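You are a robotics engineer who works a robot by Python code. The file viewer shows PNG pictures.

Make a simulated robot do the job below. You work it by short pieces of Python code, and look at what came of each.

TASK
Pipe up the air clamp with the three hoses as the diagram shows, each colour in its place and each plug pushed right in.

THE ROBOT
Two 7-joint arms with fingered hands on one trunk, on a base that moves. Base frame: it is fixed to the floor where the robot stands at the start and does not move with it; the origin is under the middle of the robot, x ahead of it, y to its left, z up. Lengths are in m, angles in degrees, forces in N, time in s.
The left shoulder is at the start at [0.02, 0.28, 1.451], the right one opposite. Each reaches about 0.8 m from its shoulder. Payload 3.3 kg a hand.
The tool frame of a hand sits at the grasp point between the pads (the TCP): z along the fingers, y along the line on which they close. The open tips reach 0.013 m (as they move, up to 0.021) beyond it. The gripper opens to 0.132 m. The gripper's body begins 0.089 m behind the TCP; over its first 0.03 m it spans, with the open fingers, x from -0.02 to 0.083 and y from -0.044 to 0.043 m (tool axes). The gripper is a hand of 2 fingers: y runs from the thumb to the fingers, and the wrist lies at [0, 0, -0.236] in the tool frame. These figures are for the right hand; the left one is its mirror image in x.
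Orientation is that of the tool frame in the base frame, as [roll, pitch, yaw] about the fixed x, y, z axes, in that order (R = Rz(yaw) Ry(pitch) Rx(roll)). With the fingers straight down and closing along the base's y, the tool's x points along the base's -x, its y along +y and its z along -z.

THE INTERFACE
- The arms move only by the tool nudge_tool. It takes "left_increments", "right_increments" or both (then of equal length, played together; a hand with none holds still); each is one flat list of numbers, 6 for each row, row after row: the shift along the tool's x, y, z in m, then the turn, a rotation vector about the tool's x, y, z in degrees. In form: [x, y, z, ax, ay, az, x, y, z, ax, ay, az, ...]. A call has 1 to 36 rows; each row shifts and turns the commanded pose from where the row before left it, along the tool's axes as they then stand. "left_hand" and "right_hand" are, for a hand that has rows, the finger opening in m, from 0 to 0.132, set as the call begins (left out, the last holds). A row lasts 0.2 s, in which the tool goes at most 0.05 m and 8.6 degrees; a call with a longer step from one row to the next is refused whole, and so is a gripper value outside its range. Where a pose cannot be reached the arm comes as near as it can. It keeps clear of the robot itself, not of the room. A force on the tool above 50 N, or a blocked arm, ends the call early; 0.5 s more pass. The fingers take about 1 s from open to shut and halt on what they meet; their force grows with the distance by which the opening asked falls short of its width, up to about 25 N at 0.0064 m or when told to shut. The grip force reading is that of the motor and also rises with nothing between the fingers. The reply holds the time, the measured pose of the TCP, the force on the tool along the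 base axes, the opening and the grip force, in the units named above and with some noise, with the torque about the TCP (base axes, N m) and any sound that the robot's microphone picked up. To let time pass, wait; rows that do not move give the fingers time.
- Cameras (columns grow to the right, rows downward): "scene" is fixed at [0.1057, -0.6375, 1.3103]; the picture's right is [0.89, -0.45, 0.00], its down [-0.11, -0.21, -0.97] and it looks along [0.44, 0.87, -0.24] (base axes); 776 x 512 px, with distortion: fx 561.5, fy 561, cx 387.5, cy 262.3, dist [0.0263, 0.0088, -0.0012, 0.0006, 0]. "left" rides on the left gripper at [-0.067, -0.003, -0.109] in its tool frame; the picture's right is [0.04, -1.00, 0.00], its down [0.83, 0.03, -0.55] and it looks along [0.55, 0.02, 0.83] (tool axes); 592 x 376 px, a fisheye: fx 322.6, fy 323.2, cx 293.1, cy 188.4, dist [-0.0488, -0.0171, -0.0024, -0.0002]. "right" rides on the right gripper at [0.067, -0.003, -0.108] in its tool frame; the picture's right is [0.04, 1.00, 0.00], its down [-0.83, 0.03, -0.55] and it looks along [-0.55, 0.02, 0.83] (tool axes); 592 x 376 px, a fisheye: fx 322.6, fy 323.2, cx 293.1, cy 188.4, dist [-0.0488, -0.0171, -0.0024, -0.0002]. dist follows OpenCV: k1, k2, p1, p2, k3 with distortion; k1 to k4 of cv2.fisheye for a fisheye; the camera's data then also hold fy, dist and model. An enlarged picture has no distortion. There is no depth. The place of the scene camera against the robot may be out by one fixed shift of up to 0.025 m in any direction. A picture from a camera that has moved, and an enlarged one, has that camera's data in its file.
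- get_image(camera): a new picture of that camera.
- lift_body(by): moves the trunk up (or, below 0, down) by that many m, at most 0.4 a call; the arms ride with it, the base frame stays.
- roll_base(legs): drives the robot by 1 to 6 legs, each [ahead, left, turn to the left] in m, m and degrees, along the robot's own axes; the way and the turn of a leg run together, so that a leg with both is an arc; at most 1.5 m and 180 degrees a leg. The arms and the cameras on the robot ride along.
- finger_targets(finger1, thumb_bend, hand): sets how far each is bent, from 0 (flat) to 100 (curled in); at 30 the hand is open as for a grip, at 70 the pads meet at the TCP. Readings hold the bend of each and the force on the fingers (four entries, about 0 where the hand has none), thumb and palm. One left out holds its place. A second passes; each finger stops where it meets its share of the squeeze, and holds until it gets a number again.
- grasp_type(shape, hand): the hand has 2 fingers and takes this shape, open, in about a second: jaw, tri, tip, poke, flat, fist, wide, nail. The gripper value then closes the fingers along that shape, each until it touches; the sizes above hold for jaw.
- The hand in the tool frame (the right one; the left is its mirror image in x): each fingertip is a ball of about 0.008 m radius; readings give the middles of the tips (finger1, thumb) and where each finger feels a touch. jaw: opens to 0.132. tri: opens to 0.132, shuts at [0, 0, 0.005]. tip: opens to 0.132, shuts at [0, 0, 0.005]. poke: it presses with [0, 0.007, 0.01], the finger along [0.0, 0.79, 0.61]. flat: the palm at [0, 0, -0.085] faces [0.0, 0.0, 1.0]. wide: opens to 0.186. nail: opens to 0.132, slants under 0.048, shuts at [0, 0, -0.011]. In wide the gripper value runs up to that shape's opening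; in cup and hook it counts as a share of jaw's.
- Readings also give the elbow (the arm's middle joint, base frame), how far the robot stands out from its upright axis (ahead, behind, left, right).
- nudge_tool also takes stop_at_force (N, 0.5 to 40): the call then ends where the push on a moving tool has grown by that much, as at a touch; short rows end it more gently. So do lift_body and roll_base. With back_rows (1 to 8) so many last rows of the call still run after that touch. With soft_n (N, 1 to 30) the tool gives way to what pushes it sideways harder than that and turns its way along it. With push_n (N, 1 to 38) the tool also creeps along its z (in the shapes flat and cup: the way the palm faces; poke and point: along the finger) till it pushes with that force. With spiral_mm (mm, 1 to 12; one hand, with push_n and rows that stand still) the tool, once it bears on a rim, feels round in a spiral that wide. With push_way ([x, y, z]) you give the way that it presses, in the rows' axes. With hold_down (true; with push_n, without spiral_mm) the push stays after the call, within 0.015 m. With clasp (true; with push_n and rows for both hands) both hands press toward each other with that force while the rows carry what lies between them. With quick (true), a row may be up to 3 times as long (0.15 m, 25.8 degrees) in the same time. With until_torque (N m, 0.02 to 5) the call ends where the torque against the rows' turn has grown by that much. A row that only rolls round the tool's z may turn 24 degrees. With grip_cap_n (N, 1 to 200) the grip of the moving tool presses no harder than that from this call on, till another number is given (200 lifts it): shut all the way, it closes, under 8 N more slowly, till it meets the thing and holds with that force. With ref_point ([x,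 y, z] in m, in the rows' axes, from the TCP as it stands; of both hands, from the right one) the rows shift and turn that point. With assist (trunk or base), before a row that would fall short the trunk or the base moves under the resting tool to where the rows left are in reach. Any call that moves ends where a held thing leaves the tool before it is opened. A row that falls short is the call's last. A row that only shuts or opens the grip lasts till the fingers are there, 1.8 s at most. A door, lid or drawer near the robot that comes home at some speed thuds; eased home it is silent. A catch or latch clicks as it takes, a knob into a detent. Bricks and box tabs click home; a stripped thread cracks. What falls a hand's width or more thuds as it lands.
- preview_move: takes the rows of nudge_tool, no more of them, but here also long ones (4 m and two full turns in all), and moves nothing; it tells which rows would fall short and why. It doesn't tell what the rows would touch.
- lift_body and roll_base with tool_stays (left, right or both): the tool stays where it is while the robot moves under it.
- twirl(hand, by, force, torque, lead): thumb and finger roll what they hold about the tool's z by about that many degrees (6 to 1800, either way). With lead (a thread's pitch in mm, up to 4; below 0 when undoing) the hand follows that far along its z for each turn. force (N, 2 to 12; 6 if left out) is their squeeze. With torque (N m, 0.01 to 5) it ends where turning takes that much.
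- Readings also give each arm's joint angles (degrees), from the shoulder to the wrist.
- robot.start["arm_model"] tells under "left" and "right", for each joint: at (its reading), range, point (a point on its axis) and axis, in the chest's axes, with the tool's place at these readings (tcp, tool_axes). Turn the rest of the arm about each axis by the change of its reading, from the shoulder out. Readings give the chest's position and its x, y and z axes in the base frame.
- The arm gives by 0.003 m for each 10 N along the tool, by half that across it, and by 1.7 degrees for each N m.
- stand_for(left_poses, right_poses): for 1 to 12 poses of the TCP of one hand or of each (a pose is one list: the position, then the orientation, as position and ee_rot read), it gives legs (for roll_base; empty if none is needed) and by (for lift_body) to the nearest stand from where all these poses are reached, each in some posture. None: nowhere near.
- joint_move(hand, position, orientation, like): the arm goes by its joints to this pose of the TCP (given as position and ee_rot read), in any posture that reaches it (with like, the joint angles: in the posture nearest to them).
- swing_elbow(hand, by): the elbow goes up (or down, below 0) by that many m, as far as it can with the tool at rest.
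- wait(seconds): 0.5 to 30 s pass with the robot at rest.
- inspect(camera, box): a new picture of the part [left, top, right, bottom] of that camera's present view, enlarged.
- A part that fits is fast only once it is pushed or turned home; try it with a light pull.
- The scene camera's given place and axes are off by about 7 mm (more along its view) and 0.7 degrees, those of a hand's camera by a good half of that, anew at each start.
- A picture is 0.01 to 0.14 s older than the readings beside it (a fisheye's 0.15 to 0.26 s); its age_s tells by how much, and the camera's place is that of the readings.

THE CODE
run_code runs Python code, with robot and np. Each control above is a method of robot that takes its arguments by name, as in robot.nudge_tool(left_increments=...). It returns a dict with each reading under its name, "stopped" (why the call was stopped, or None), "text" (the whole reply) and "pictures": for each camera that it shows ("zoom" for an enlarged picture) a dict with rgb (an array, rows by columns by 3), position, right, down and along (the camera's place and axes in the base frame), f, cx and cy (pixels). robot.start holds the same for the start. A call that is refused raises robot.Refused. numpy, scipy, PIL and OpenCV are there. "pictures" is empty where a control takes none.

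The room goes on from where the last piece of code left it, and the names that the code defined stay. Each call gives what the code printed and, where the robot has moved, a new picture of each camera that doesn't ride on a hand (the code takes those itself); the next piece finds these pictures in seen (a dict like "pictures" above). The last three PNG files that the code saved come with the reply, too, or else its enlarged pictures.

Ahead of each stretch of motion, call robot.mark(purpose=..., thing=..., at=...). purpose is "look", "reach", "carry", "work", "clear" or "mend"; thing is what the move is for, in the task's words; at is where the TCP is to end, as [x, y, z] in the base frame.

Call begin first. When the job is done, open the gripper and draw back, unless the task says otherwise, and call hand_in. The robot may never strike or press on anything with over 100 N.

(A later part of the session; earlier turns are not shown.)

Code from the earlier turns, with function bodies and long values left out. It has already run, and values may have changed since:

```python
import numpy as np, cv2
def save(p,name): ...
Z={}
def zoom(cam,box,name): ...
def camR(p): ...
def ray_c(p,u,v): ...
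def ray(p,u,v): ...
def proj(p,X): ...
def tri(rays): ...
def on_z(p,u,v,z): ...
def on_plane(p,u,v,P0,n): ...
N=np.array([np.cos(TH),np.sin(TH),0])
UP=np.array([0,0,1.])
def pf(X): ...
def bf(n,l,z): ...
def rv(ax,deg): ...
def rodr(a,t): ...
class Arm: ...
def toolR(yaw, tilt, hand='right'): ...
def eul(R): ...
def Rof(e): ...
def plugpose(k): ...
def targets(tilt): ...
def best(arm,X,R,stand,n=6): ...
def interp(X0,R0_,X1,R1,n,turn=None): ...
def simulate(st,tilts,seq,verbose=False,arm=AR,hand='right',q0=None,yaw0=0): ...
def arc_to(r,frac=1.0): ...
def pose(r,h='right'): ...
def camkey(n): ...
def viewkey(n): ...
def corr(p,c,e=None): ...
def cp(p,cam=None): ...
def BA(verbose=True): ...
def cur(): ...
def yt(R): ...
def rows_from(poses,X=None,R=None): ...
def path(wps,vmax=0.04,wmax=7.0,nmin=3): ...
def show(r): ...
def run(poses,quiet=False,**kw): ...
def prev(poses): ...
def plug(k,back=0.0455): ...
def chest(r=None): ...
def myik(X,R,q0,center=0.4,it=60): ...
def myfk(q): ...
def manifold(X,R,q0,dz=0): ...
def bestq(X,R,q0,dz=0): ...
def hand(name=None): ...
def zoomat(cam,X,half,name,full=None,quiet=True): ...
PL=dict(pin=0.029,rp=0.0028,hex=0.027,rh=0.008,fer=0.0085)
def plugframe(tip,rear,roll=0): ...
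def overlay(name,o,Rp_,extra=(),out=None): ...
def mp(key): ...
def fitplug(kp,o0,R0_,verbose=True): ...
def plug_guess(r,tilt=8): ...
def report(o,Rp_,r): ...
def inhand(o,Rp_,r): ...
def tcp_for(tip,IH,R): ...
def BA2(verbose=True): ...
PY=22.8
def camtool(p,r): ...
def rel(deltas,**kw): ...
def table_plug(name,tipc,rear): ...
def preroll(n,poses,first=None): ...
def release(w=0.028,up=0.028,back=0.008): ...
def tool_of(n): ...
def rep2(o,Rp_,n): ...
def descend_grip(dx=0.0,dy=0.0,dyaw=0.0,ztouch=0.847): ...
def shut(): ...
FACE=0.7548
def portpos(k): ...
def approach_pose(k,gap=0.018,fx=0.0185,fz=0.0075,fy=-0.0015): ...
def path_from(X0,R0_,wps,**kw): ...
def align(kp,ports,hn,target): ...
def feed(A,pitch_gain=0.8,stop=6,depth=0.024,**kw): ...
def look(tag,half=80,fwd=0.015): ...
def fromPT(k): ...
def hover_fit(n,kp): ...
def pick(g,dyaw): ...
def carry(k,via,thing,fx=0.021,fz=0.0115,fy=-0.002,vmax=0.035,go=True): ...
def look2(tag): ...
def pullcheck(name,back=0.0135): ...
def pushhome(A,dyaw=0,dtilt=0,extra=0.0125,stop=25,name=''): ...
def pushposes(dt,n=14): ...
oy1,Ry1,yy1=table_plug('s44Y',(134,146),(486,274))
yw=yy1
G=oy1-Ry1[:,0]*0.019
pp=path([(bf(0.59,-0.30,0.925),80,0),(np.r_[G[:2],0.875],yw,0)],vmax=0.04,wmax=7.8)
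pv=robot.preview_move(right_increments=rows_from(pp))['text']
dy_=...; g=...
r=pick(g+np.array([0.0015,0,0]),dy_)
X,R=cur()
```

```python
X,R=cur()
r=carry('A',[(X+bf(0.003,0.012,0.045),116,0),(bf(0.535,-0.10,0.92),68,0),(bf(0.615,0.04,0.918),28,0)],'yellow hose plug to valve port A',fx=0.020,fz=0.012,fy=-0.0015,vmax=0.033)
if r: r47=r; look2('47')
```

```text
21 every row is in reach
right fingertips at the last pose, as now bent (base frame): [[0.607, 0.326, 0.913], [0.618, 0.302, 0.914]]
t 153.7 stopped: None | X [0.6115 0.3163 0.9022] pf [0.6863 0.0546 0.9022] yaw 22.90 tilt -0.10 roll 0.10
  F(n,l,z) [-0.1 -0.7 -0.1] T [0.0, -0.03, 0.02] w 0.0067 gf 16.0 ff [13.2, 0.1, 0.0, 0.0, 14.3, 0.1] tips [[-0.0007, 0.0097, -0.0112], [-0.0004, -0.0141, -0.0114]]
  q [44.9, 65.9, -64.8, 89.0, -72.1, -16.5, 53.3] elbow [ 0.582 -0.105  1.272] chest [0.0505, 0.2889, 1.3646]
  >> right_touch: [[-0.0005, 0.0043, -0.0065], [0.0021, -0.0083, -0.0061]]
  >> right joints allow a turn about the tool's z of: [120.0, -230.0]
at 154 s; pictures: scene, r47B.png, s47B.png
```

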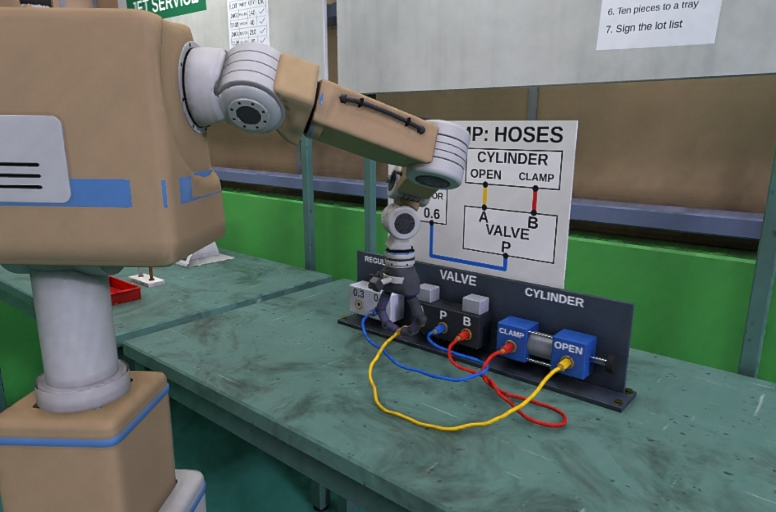

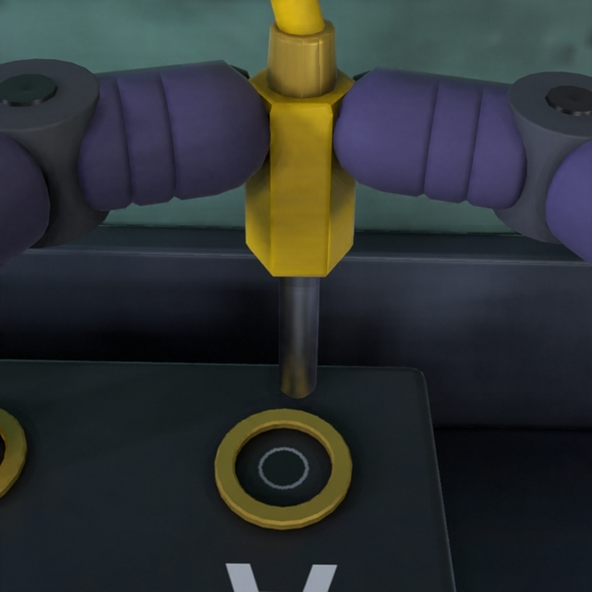

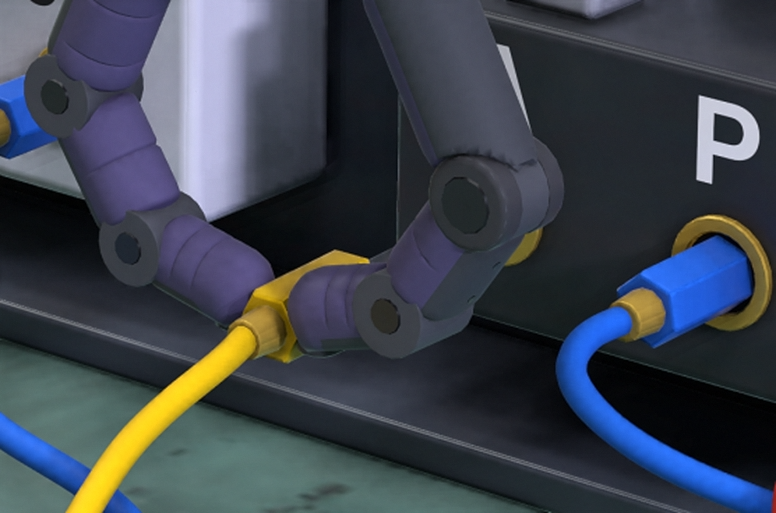

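```python
A47=align({'r47B':{'F60':(327,277),'F120':(272,276),'F0':(353,245),'F180':(246,242),'R60':(332,105),'R120':(271,101),'R0':(356,83),'R180':(248,78),'tipc':(298,380),'rear':(302,27)},
 's47B':{'rear':(244,340),'F60':(335,250),'F120':(367,259),'R240':(288,362),'R60':(253,291)}},{'A':(283,468)},'r47B','A')
overlay('s47B',A47['o'],A47['R'],[portpos('A')])
```

```text
[('r47B', 'R120', 0.51), ('r47B', 'R0', 0.74), ('r47B', 'R180', 0.82), ('s47B', 'R240', 0.67)] cam corr [-0.8 -0.5  0.3]
tip-port (n,l,z) mm [-16.1   2.1  -2.6] front [-46.3   1.6  -4. ] yaw err 0.91 pitch 2.67 roll 0.1
front in tool [-21.4  -0.5  -9.2]
at 154 s; pictures: ov_s47B.png
```

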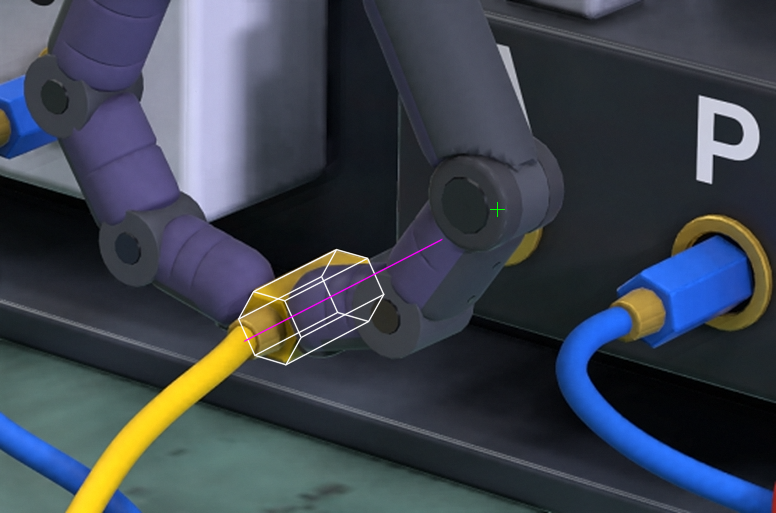

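```python
r=feed(A47,pitch_gain=0.8); r48=r; look('48')
```

```text
t 156.6 stopped: stopped in row 12 (right hand): the force on the tool changed by as much as was asked; the commanded pose now lies on the row's line, as far along as the tool got | X [0.6406 0.3259 0.9052] pf [0.7168 0.0522 0.9052] yaw 22.20 tilt -2.10 roll 0.00
  F(n,l,z) [ 3.5  0.9 -0.3] T [-0.05, -0.01, 0.07] w 0.0068 gf 15.7 ff [15.1, 0.0, 0.0, 0.0, 14.9, 0.1] tips [[-0.0007, 0.0097, -0.0112], [-0.0004, -0.0141, -0.0114]]
  q [49.7, 62.2, -64.9, 76.0, -75.5, -12.7, 45.6] elbow [ 0.59  -0.085  1.272] chest [0.051, 0.2894, 1.3646]
  >> right_touch: [[-0.0014, 0.005, -0.0061], [0.0012, -0.0083, -0.0064]]
  >> right joints allow a turn about the tool's z of: [130.0, -230.0]
  >> stopped in row 12 (right hand): the force on the tool changed by as much as was asked; the commanded pose now lies on the row's line, as far along as the tool got
at 157 s; pictures: scene, r48B.png, s48B.png
```

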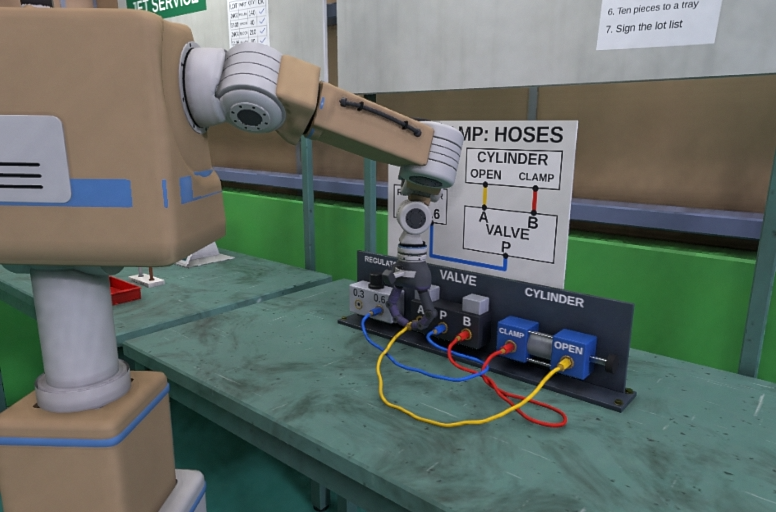

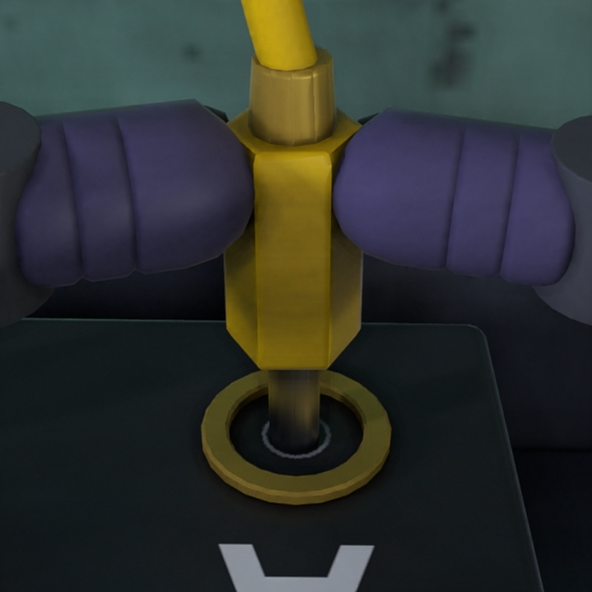

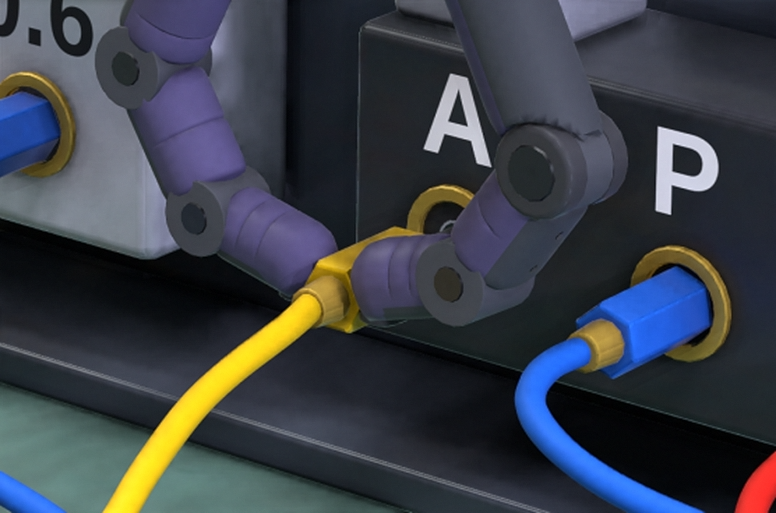

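```python
robot.mark(purpose='work',thing='push yellow plug home in port A',at=[float(v) for v in cur()[0]+N*0.0165])
r=rel([(0.001,0,-0.0003),(0.001,0,-0.0003)]+[(0.002,0,-0.0001)]*4+[(0.002,0,0)]*11,stop_at_force=26,grip_cap_n=25); r49=r; look('49',fwd=0.008)
```

```text
t 160.4 stopped: None | X [0.6614 0.3341 0.9058] pf [0.7392 0.0517 0.9058] yaw 22.51 tilt -2.50 roll -0.20
  F(n,l,z) [-19.5   1.    1.5] T [0.06, -0.15, 0.0] w 0.0055 gf 24.9 ff [27.5, 0.0, 0.0, 0.0, 26.6, 0.1] tips [[0.0002, 0.0113, -0.0105], [0.0006, -0.0128, -0.0107]]
  q [54.3, 57.4, -66.8, 62.5, -76.5, -11.2, 37.3] elbow [ 0.598 -0.061  1.269] chest [0.045, 0.2877, 1.365]
  >> right_touch: [[0.0011, 0.0061, -0.0059], [0.0027, -0.008, -0.0061]]
  >> right joints allow a turn about the tool's z of: [140.0, -230.0]
  >> heard: snap
at 160 s; pictures: scene, r49B.png, s49B.png
```

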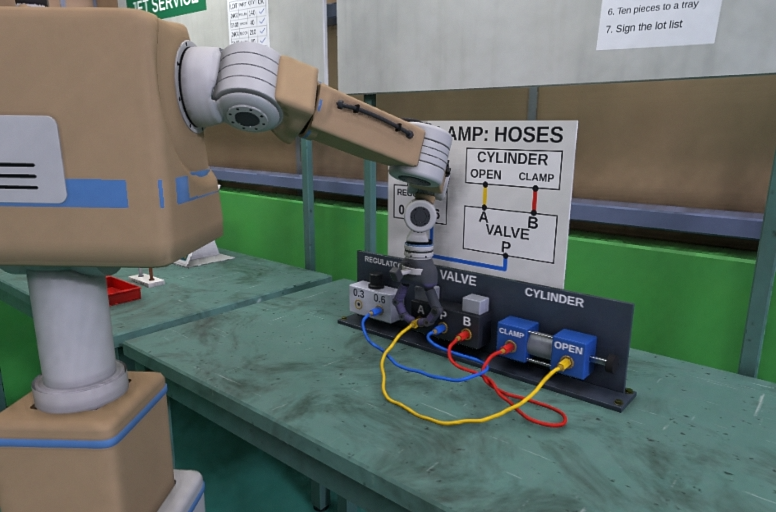

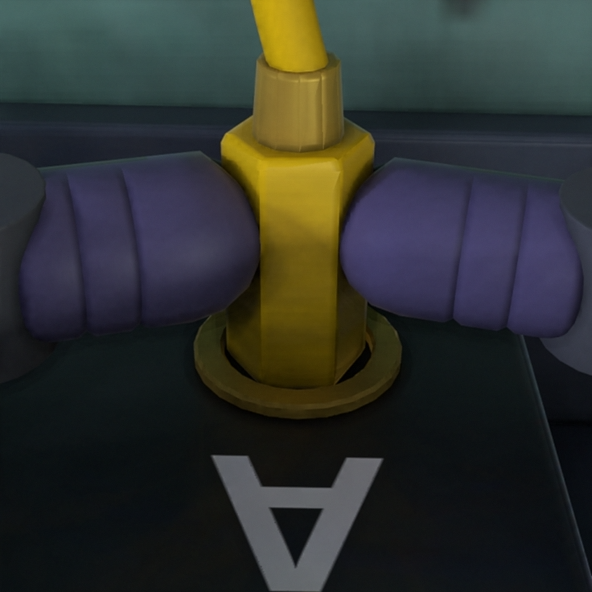

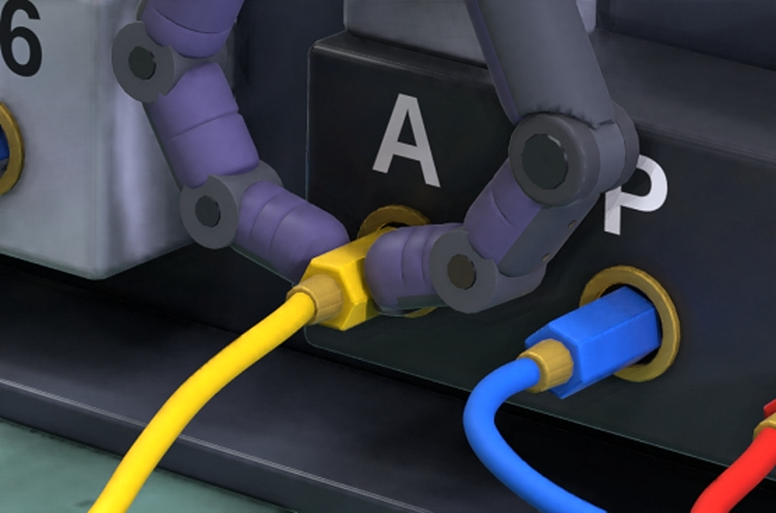

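```python
r=pullcheck('yellow plug in port A',back=0.0125); r50=r
X,R=cur(); zoomat('right',X+N*0.008+UP*0.010,80,'r50B')
for end,t in [(bf(0.62,0.03,0.99),0),(bf(0.62,0.03,0.99),-6),(bf(0.62,-0.02,0.985),0)]:
    pp=path([(X+bf(-0.014,0,0.03),PY,-2),(end,PY,t)],vmax=0.03); prev(pp)
```

```text
t 161.7 stopped: None | X [0.6609 0.3342 0.9063] pf [0.7388 0.052  0.9063] yaw 22.09 tilt -1.90 roll 0.30
  F(n,l,z) [ 7.4  1.8 -0.9] T [-0.01, -0.01, 0.06] w 0.0055 gf 25.4 ff [27.0, 0.0, 0.0, 0.0, 25.5, 0.0] tips [[0.0002, 0.0113, -0.0105], [0.0006, -0.0128, -0.0107]]
  q [52.7, 59.5, -65.6, 67.6, -76.0, -11.9, 40.3] elbow [ 0.596 -0.071  1.271] chest [0.0507, 0.2903, 1.3652]
  >> left_mean force: [-0.32, -0.35, 0.0]
  >> right_mean force: [5.83, 2.94, -0.77]
  >> right_touch: [[-0.0001, 0.0057, -0.0048], [0.0025, -0.008, -0.0055]]
  >> right joints allow a turn about the tool's z of: [130.0, -230.0]
8 every row is in reach
right fingertips at the last pose, as now bent (base frame): [[0.552, 0.277, 0.999], [0.561, 0.255, 1.0]]
8 every row is in reach
right fingertips at the last pose, as now bent (base frame): [[0.553, 0.278, 0.999], [0.562, 0.256, 1.0]]
9 every row is in reach
right fingertips at the last pose, as now bent (base frame): [[0.571, 0.231, 0.994], [0.58, 0.209, 0.995]]
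at 162 s; pictures: scene, r50B.png
```

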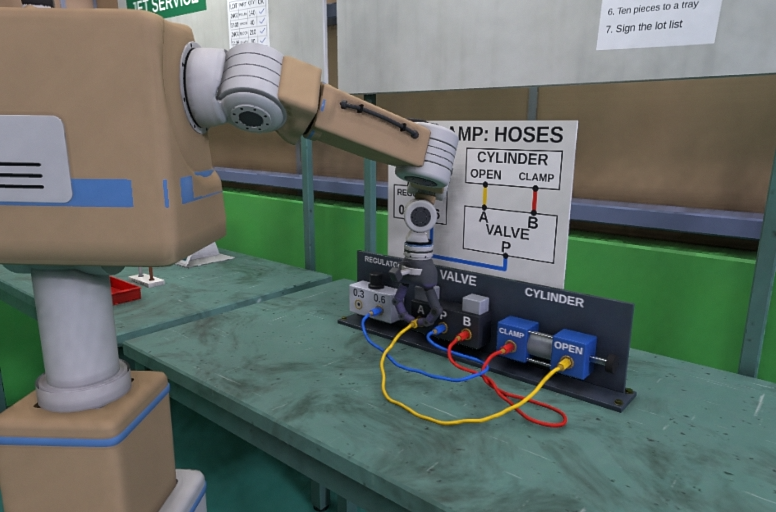

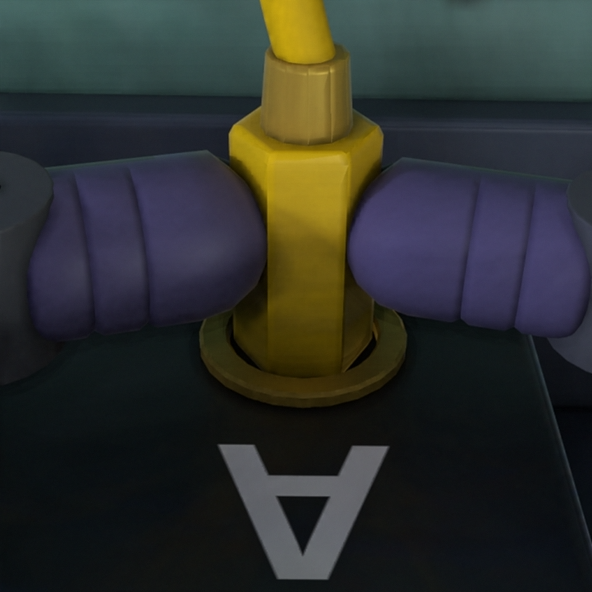

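```python
end=bf(0.60,0.02,1.0)
robot.mark(purpose='clear',thing='air clamp',at=[float(v) for v in end])
r=rel([(0.002,0,0),(0,0,0),(-0.002,0,0.005),(-0.006,0,0.013),(-0.010,0,0.018),(-0.010,0,0.014)],right_hand=0.019)
pp=path([(end,PY,-2)],vmax=0.03)
pv=robot.preview_move(right_increments=rows_from(pp))['text']; print(pv)
if 'every row' in pv: r=run(pp,right_hand=0.10)
zoom('scene',[340,275,490,374],'fA'); zoom('scene',[480,305,610,391],'fB'); zoom('scene',[330,110,650,440],'fAll')
```

```text
t 163.4 stopped: None | X [0.6314 0.3219 0.9568] pf [0.7068 0.0521 0.9568] yaw 22.10 tilt -2.00 roll -0.00
  F(n,l,z) [-0.7 -0.  -0.7] T [0.0, -0.03, 0.04] w 0.0197 gf 0.1 ff [0.0, 0.1, 0.1, 0.0, 0.0, 0.0] tips [[0.0005, 0.018, -0.0112], [-0.0003, -0.0188, -0.0113]]
  q [61.8, 68.1, -75.0, 87.9, -78.9, -8.3, 55.3] elbow [ 0.592 -0.101  1.309] chest [0.0496, 0.2899, 1.3662]
  >> right joints allow a turn about the tool's z of: [110.0, -230.0]
every row is in reach
right fingertips at the last pose, as now bent (base frame): [[0.54, 0.269, 1.009], [0.554, 0.236, 1.009]]
t 165.1 stopped: None | X [0.5453 0.2508 1.0009] pf [0.5999 0.0199 1.0009] yaw 22.59 tilt -1.90 roll 0.30
  F(n,l,z) [-0.2  0.1  0.2] T [0.02, -0.02, -0.04] w 0.1011 gf 0.0 ff [0.1, 0.1, 0.0, 0.1, 0.0, 0.1] tips [[0.0003, 0.0587, 0.0062], [-0.0001, -0.059, 0.0056]]
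  q [64.1, 85.5, -77.9, 125.8, -80.1, -8.0, 76.5] elbow [ 0.547 -0.167  1.349] chest [0.0492, 0.29, 1.3621]
  >> right joints allow a turn about the tool's z of: [90.0, -240.0]
fA {'position': array([ 0.1057, -0.6375,  1.3103]), 'right': array([ 0.8935, -0.4491,  0.    ]), 'down': array([-0.1077, -0.2142, -0.9708]), 'along': array([ 0.436 ,  0.8674, -0.2397]), 'f': 2907.0, 'cx': 245.8, 'cy': -65.8, 'age_s': 0.047, 'rgb': (513, 776, 3)}
fB {'position': array([ 0.1057, -0.6375,  1.3103]), 'right': array([ 0.8935, -0.4491,  0.    ]), 'down': array([-0.1077, -0.2142, -0.9708]), 'along': array([ 0.436 ,  0.8674, -0.2397]), 'f': 3350.0, 'cx': -547.8, 'cy': -254.7, 'age_s': 0.047, 'rgb': (513, 776, 3)}
fAll {'position': array([ 0.1057, -0.6375,  1.3103]), 'right': array([ 0.8935, -0.4491,  0.    ]), 'down': array([-0.1077, -0.2142, -0.9708]), 'along': array([ 0.436 ,  0.8674, -0.2397]), 'f': 874.4, 'cx': 229.7, 'cy': 236.5, 'age_s': 0.047, 'rgb': (513, 776, 3)}
at 165 s; pictures: scene, fA.png, fB.png, fAll.png
```

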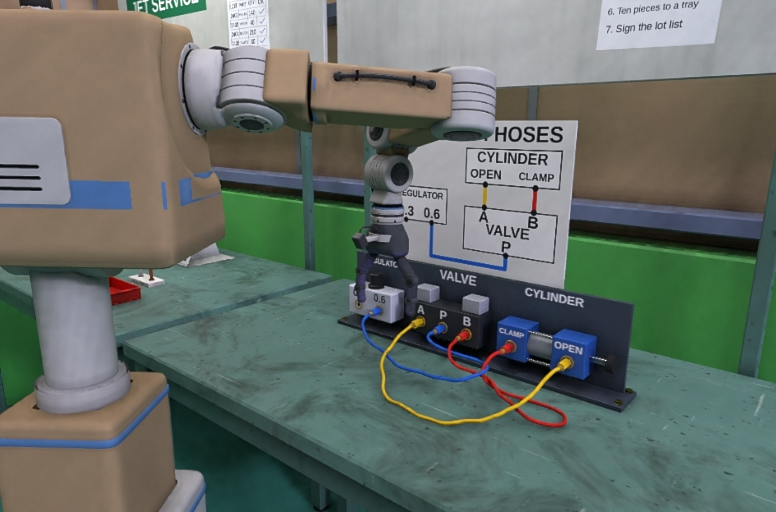

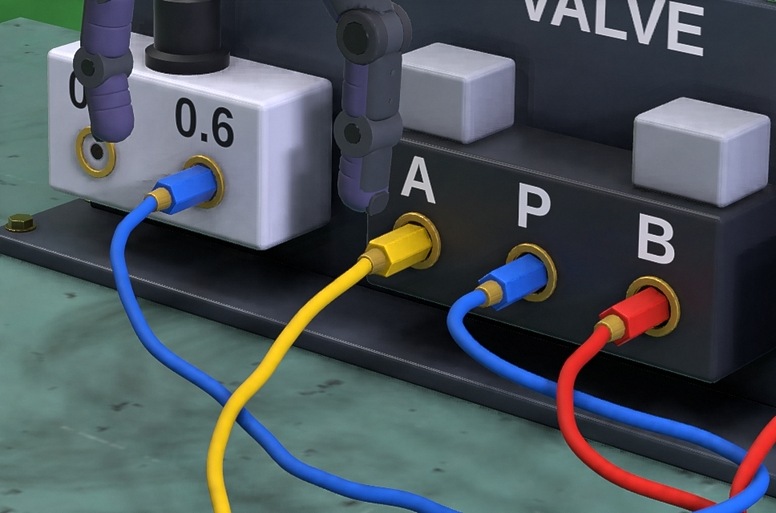

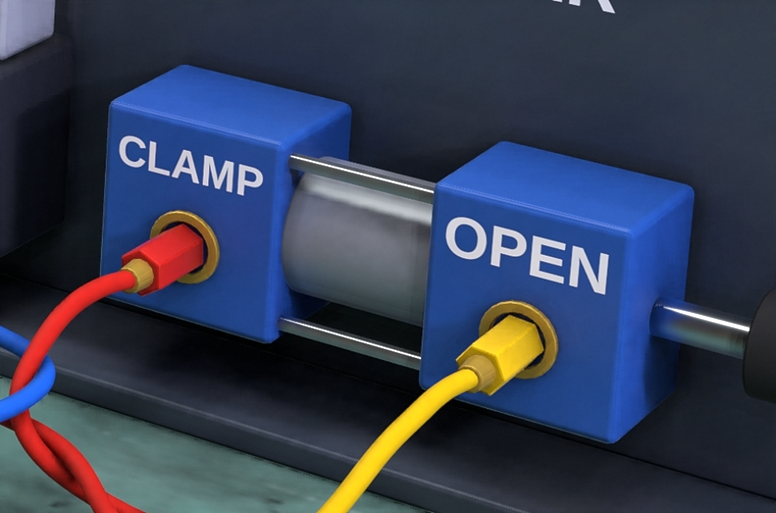

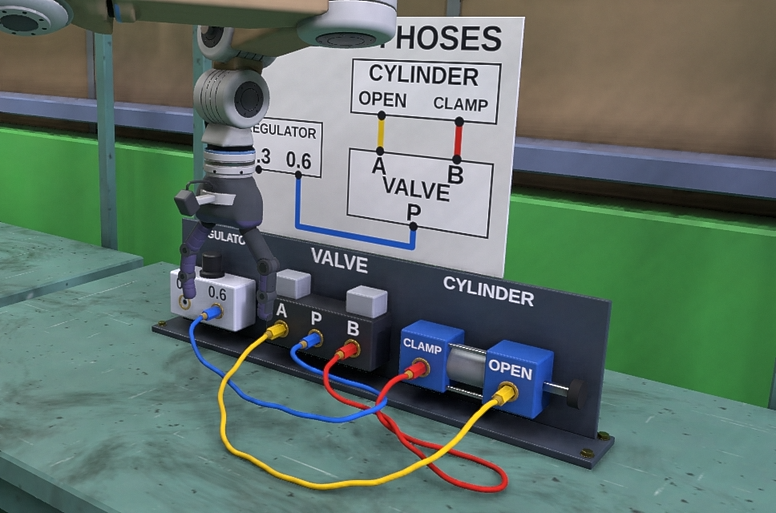

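```python
for k,n,uv in [('p06','fA',(153,203)),('A','fA',(367,265)),('P','fA',(482,296)),('B','fA',(605,332)),('CL','fB',(131,279)),('OP','fB',(472,377))]:
    o,d=ray(cp(Z[n]),*uv); X,e=tri([(o,d),(portpos(k),N)]); print(k,'ferrule end stands out %.1f mm (flush = %.1f)'%((FACE-pf(X)[0])*1000,(PL['hex']+PL['fer'])*1000),e)
hand('fH')
zoomat('right',portpos('P')-N*0.01,85,'rfV')
```

```text
p06 ferrule end stands out 33.5 mm (flush = 35.1) [np.float64(0.7), np.float64(0.7)]
A ferrule end stands out 34.4 mm (flush = 35.1) [np.float64(0.6), np.float64(0.6)]
P ferrule end stands out 33.7 mm (flush = 35.1) [np.float64(0.2), np.float64(0.2)]
B ferrule end stands out 33.8 mm (flush = 35.1) [np.float64(0.4), np.float64(0.4)]
CL ferrule end stands out 34.2 mm (flush = 35.1) [np.float64(0.1), np.float64(0.1)]
OP ferrule end stands out 33.8 mm (flush = 35.1) [np.float64(0.2), np.float64(0.2)]
at 165 s; pictures: fH.png, rfV.png
```

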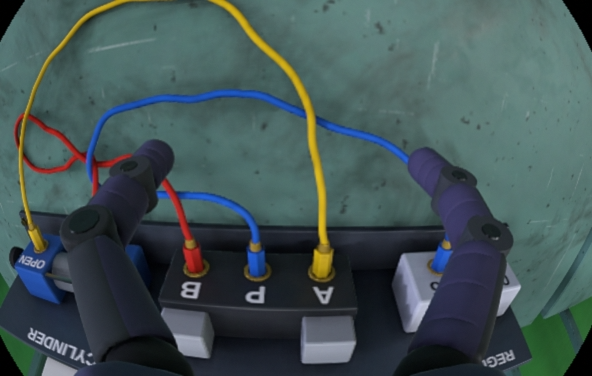

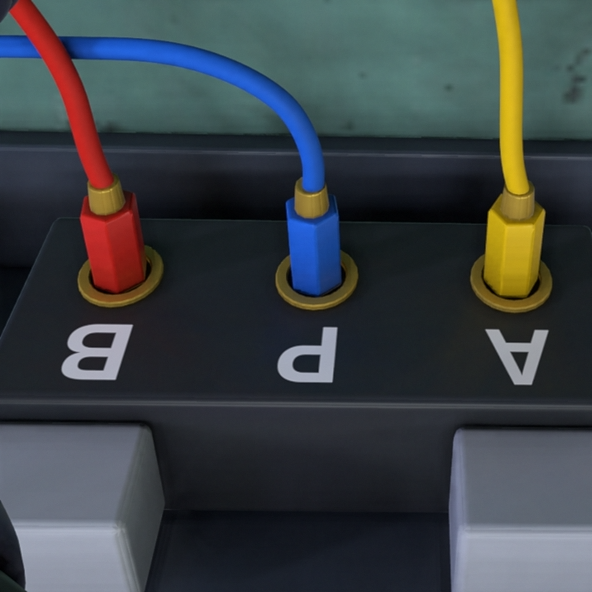

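Request:
hand_in()

```text
Handed in.
```

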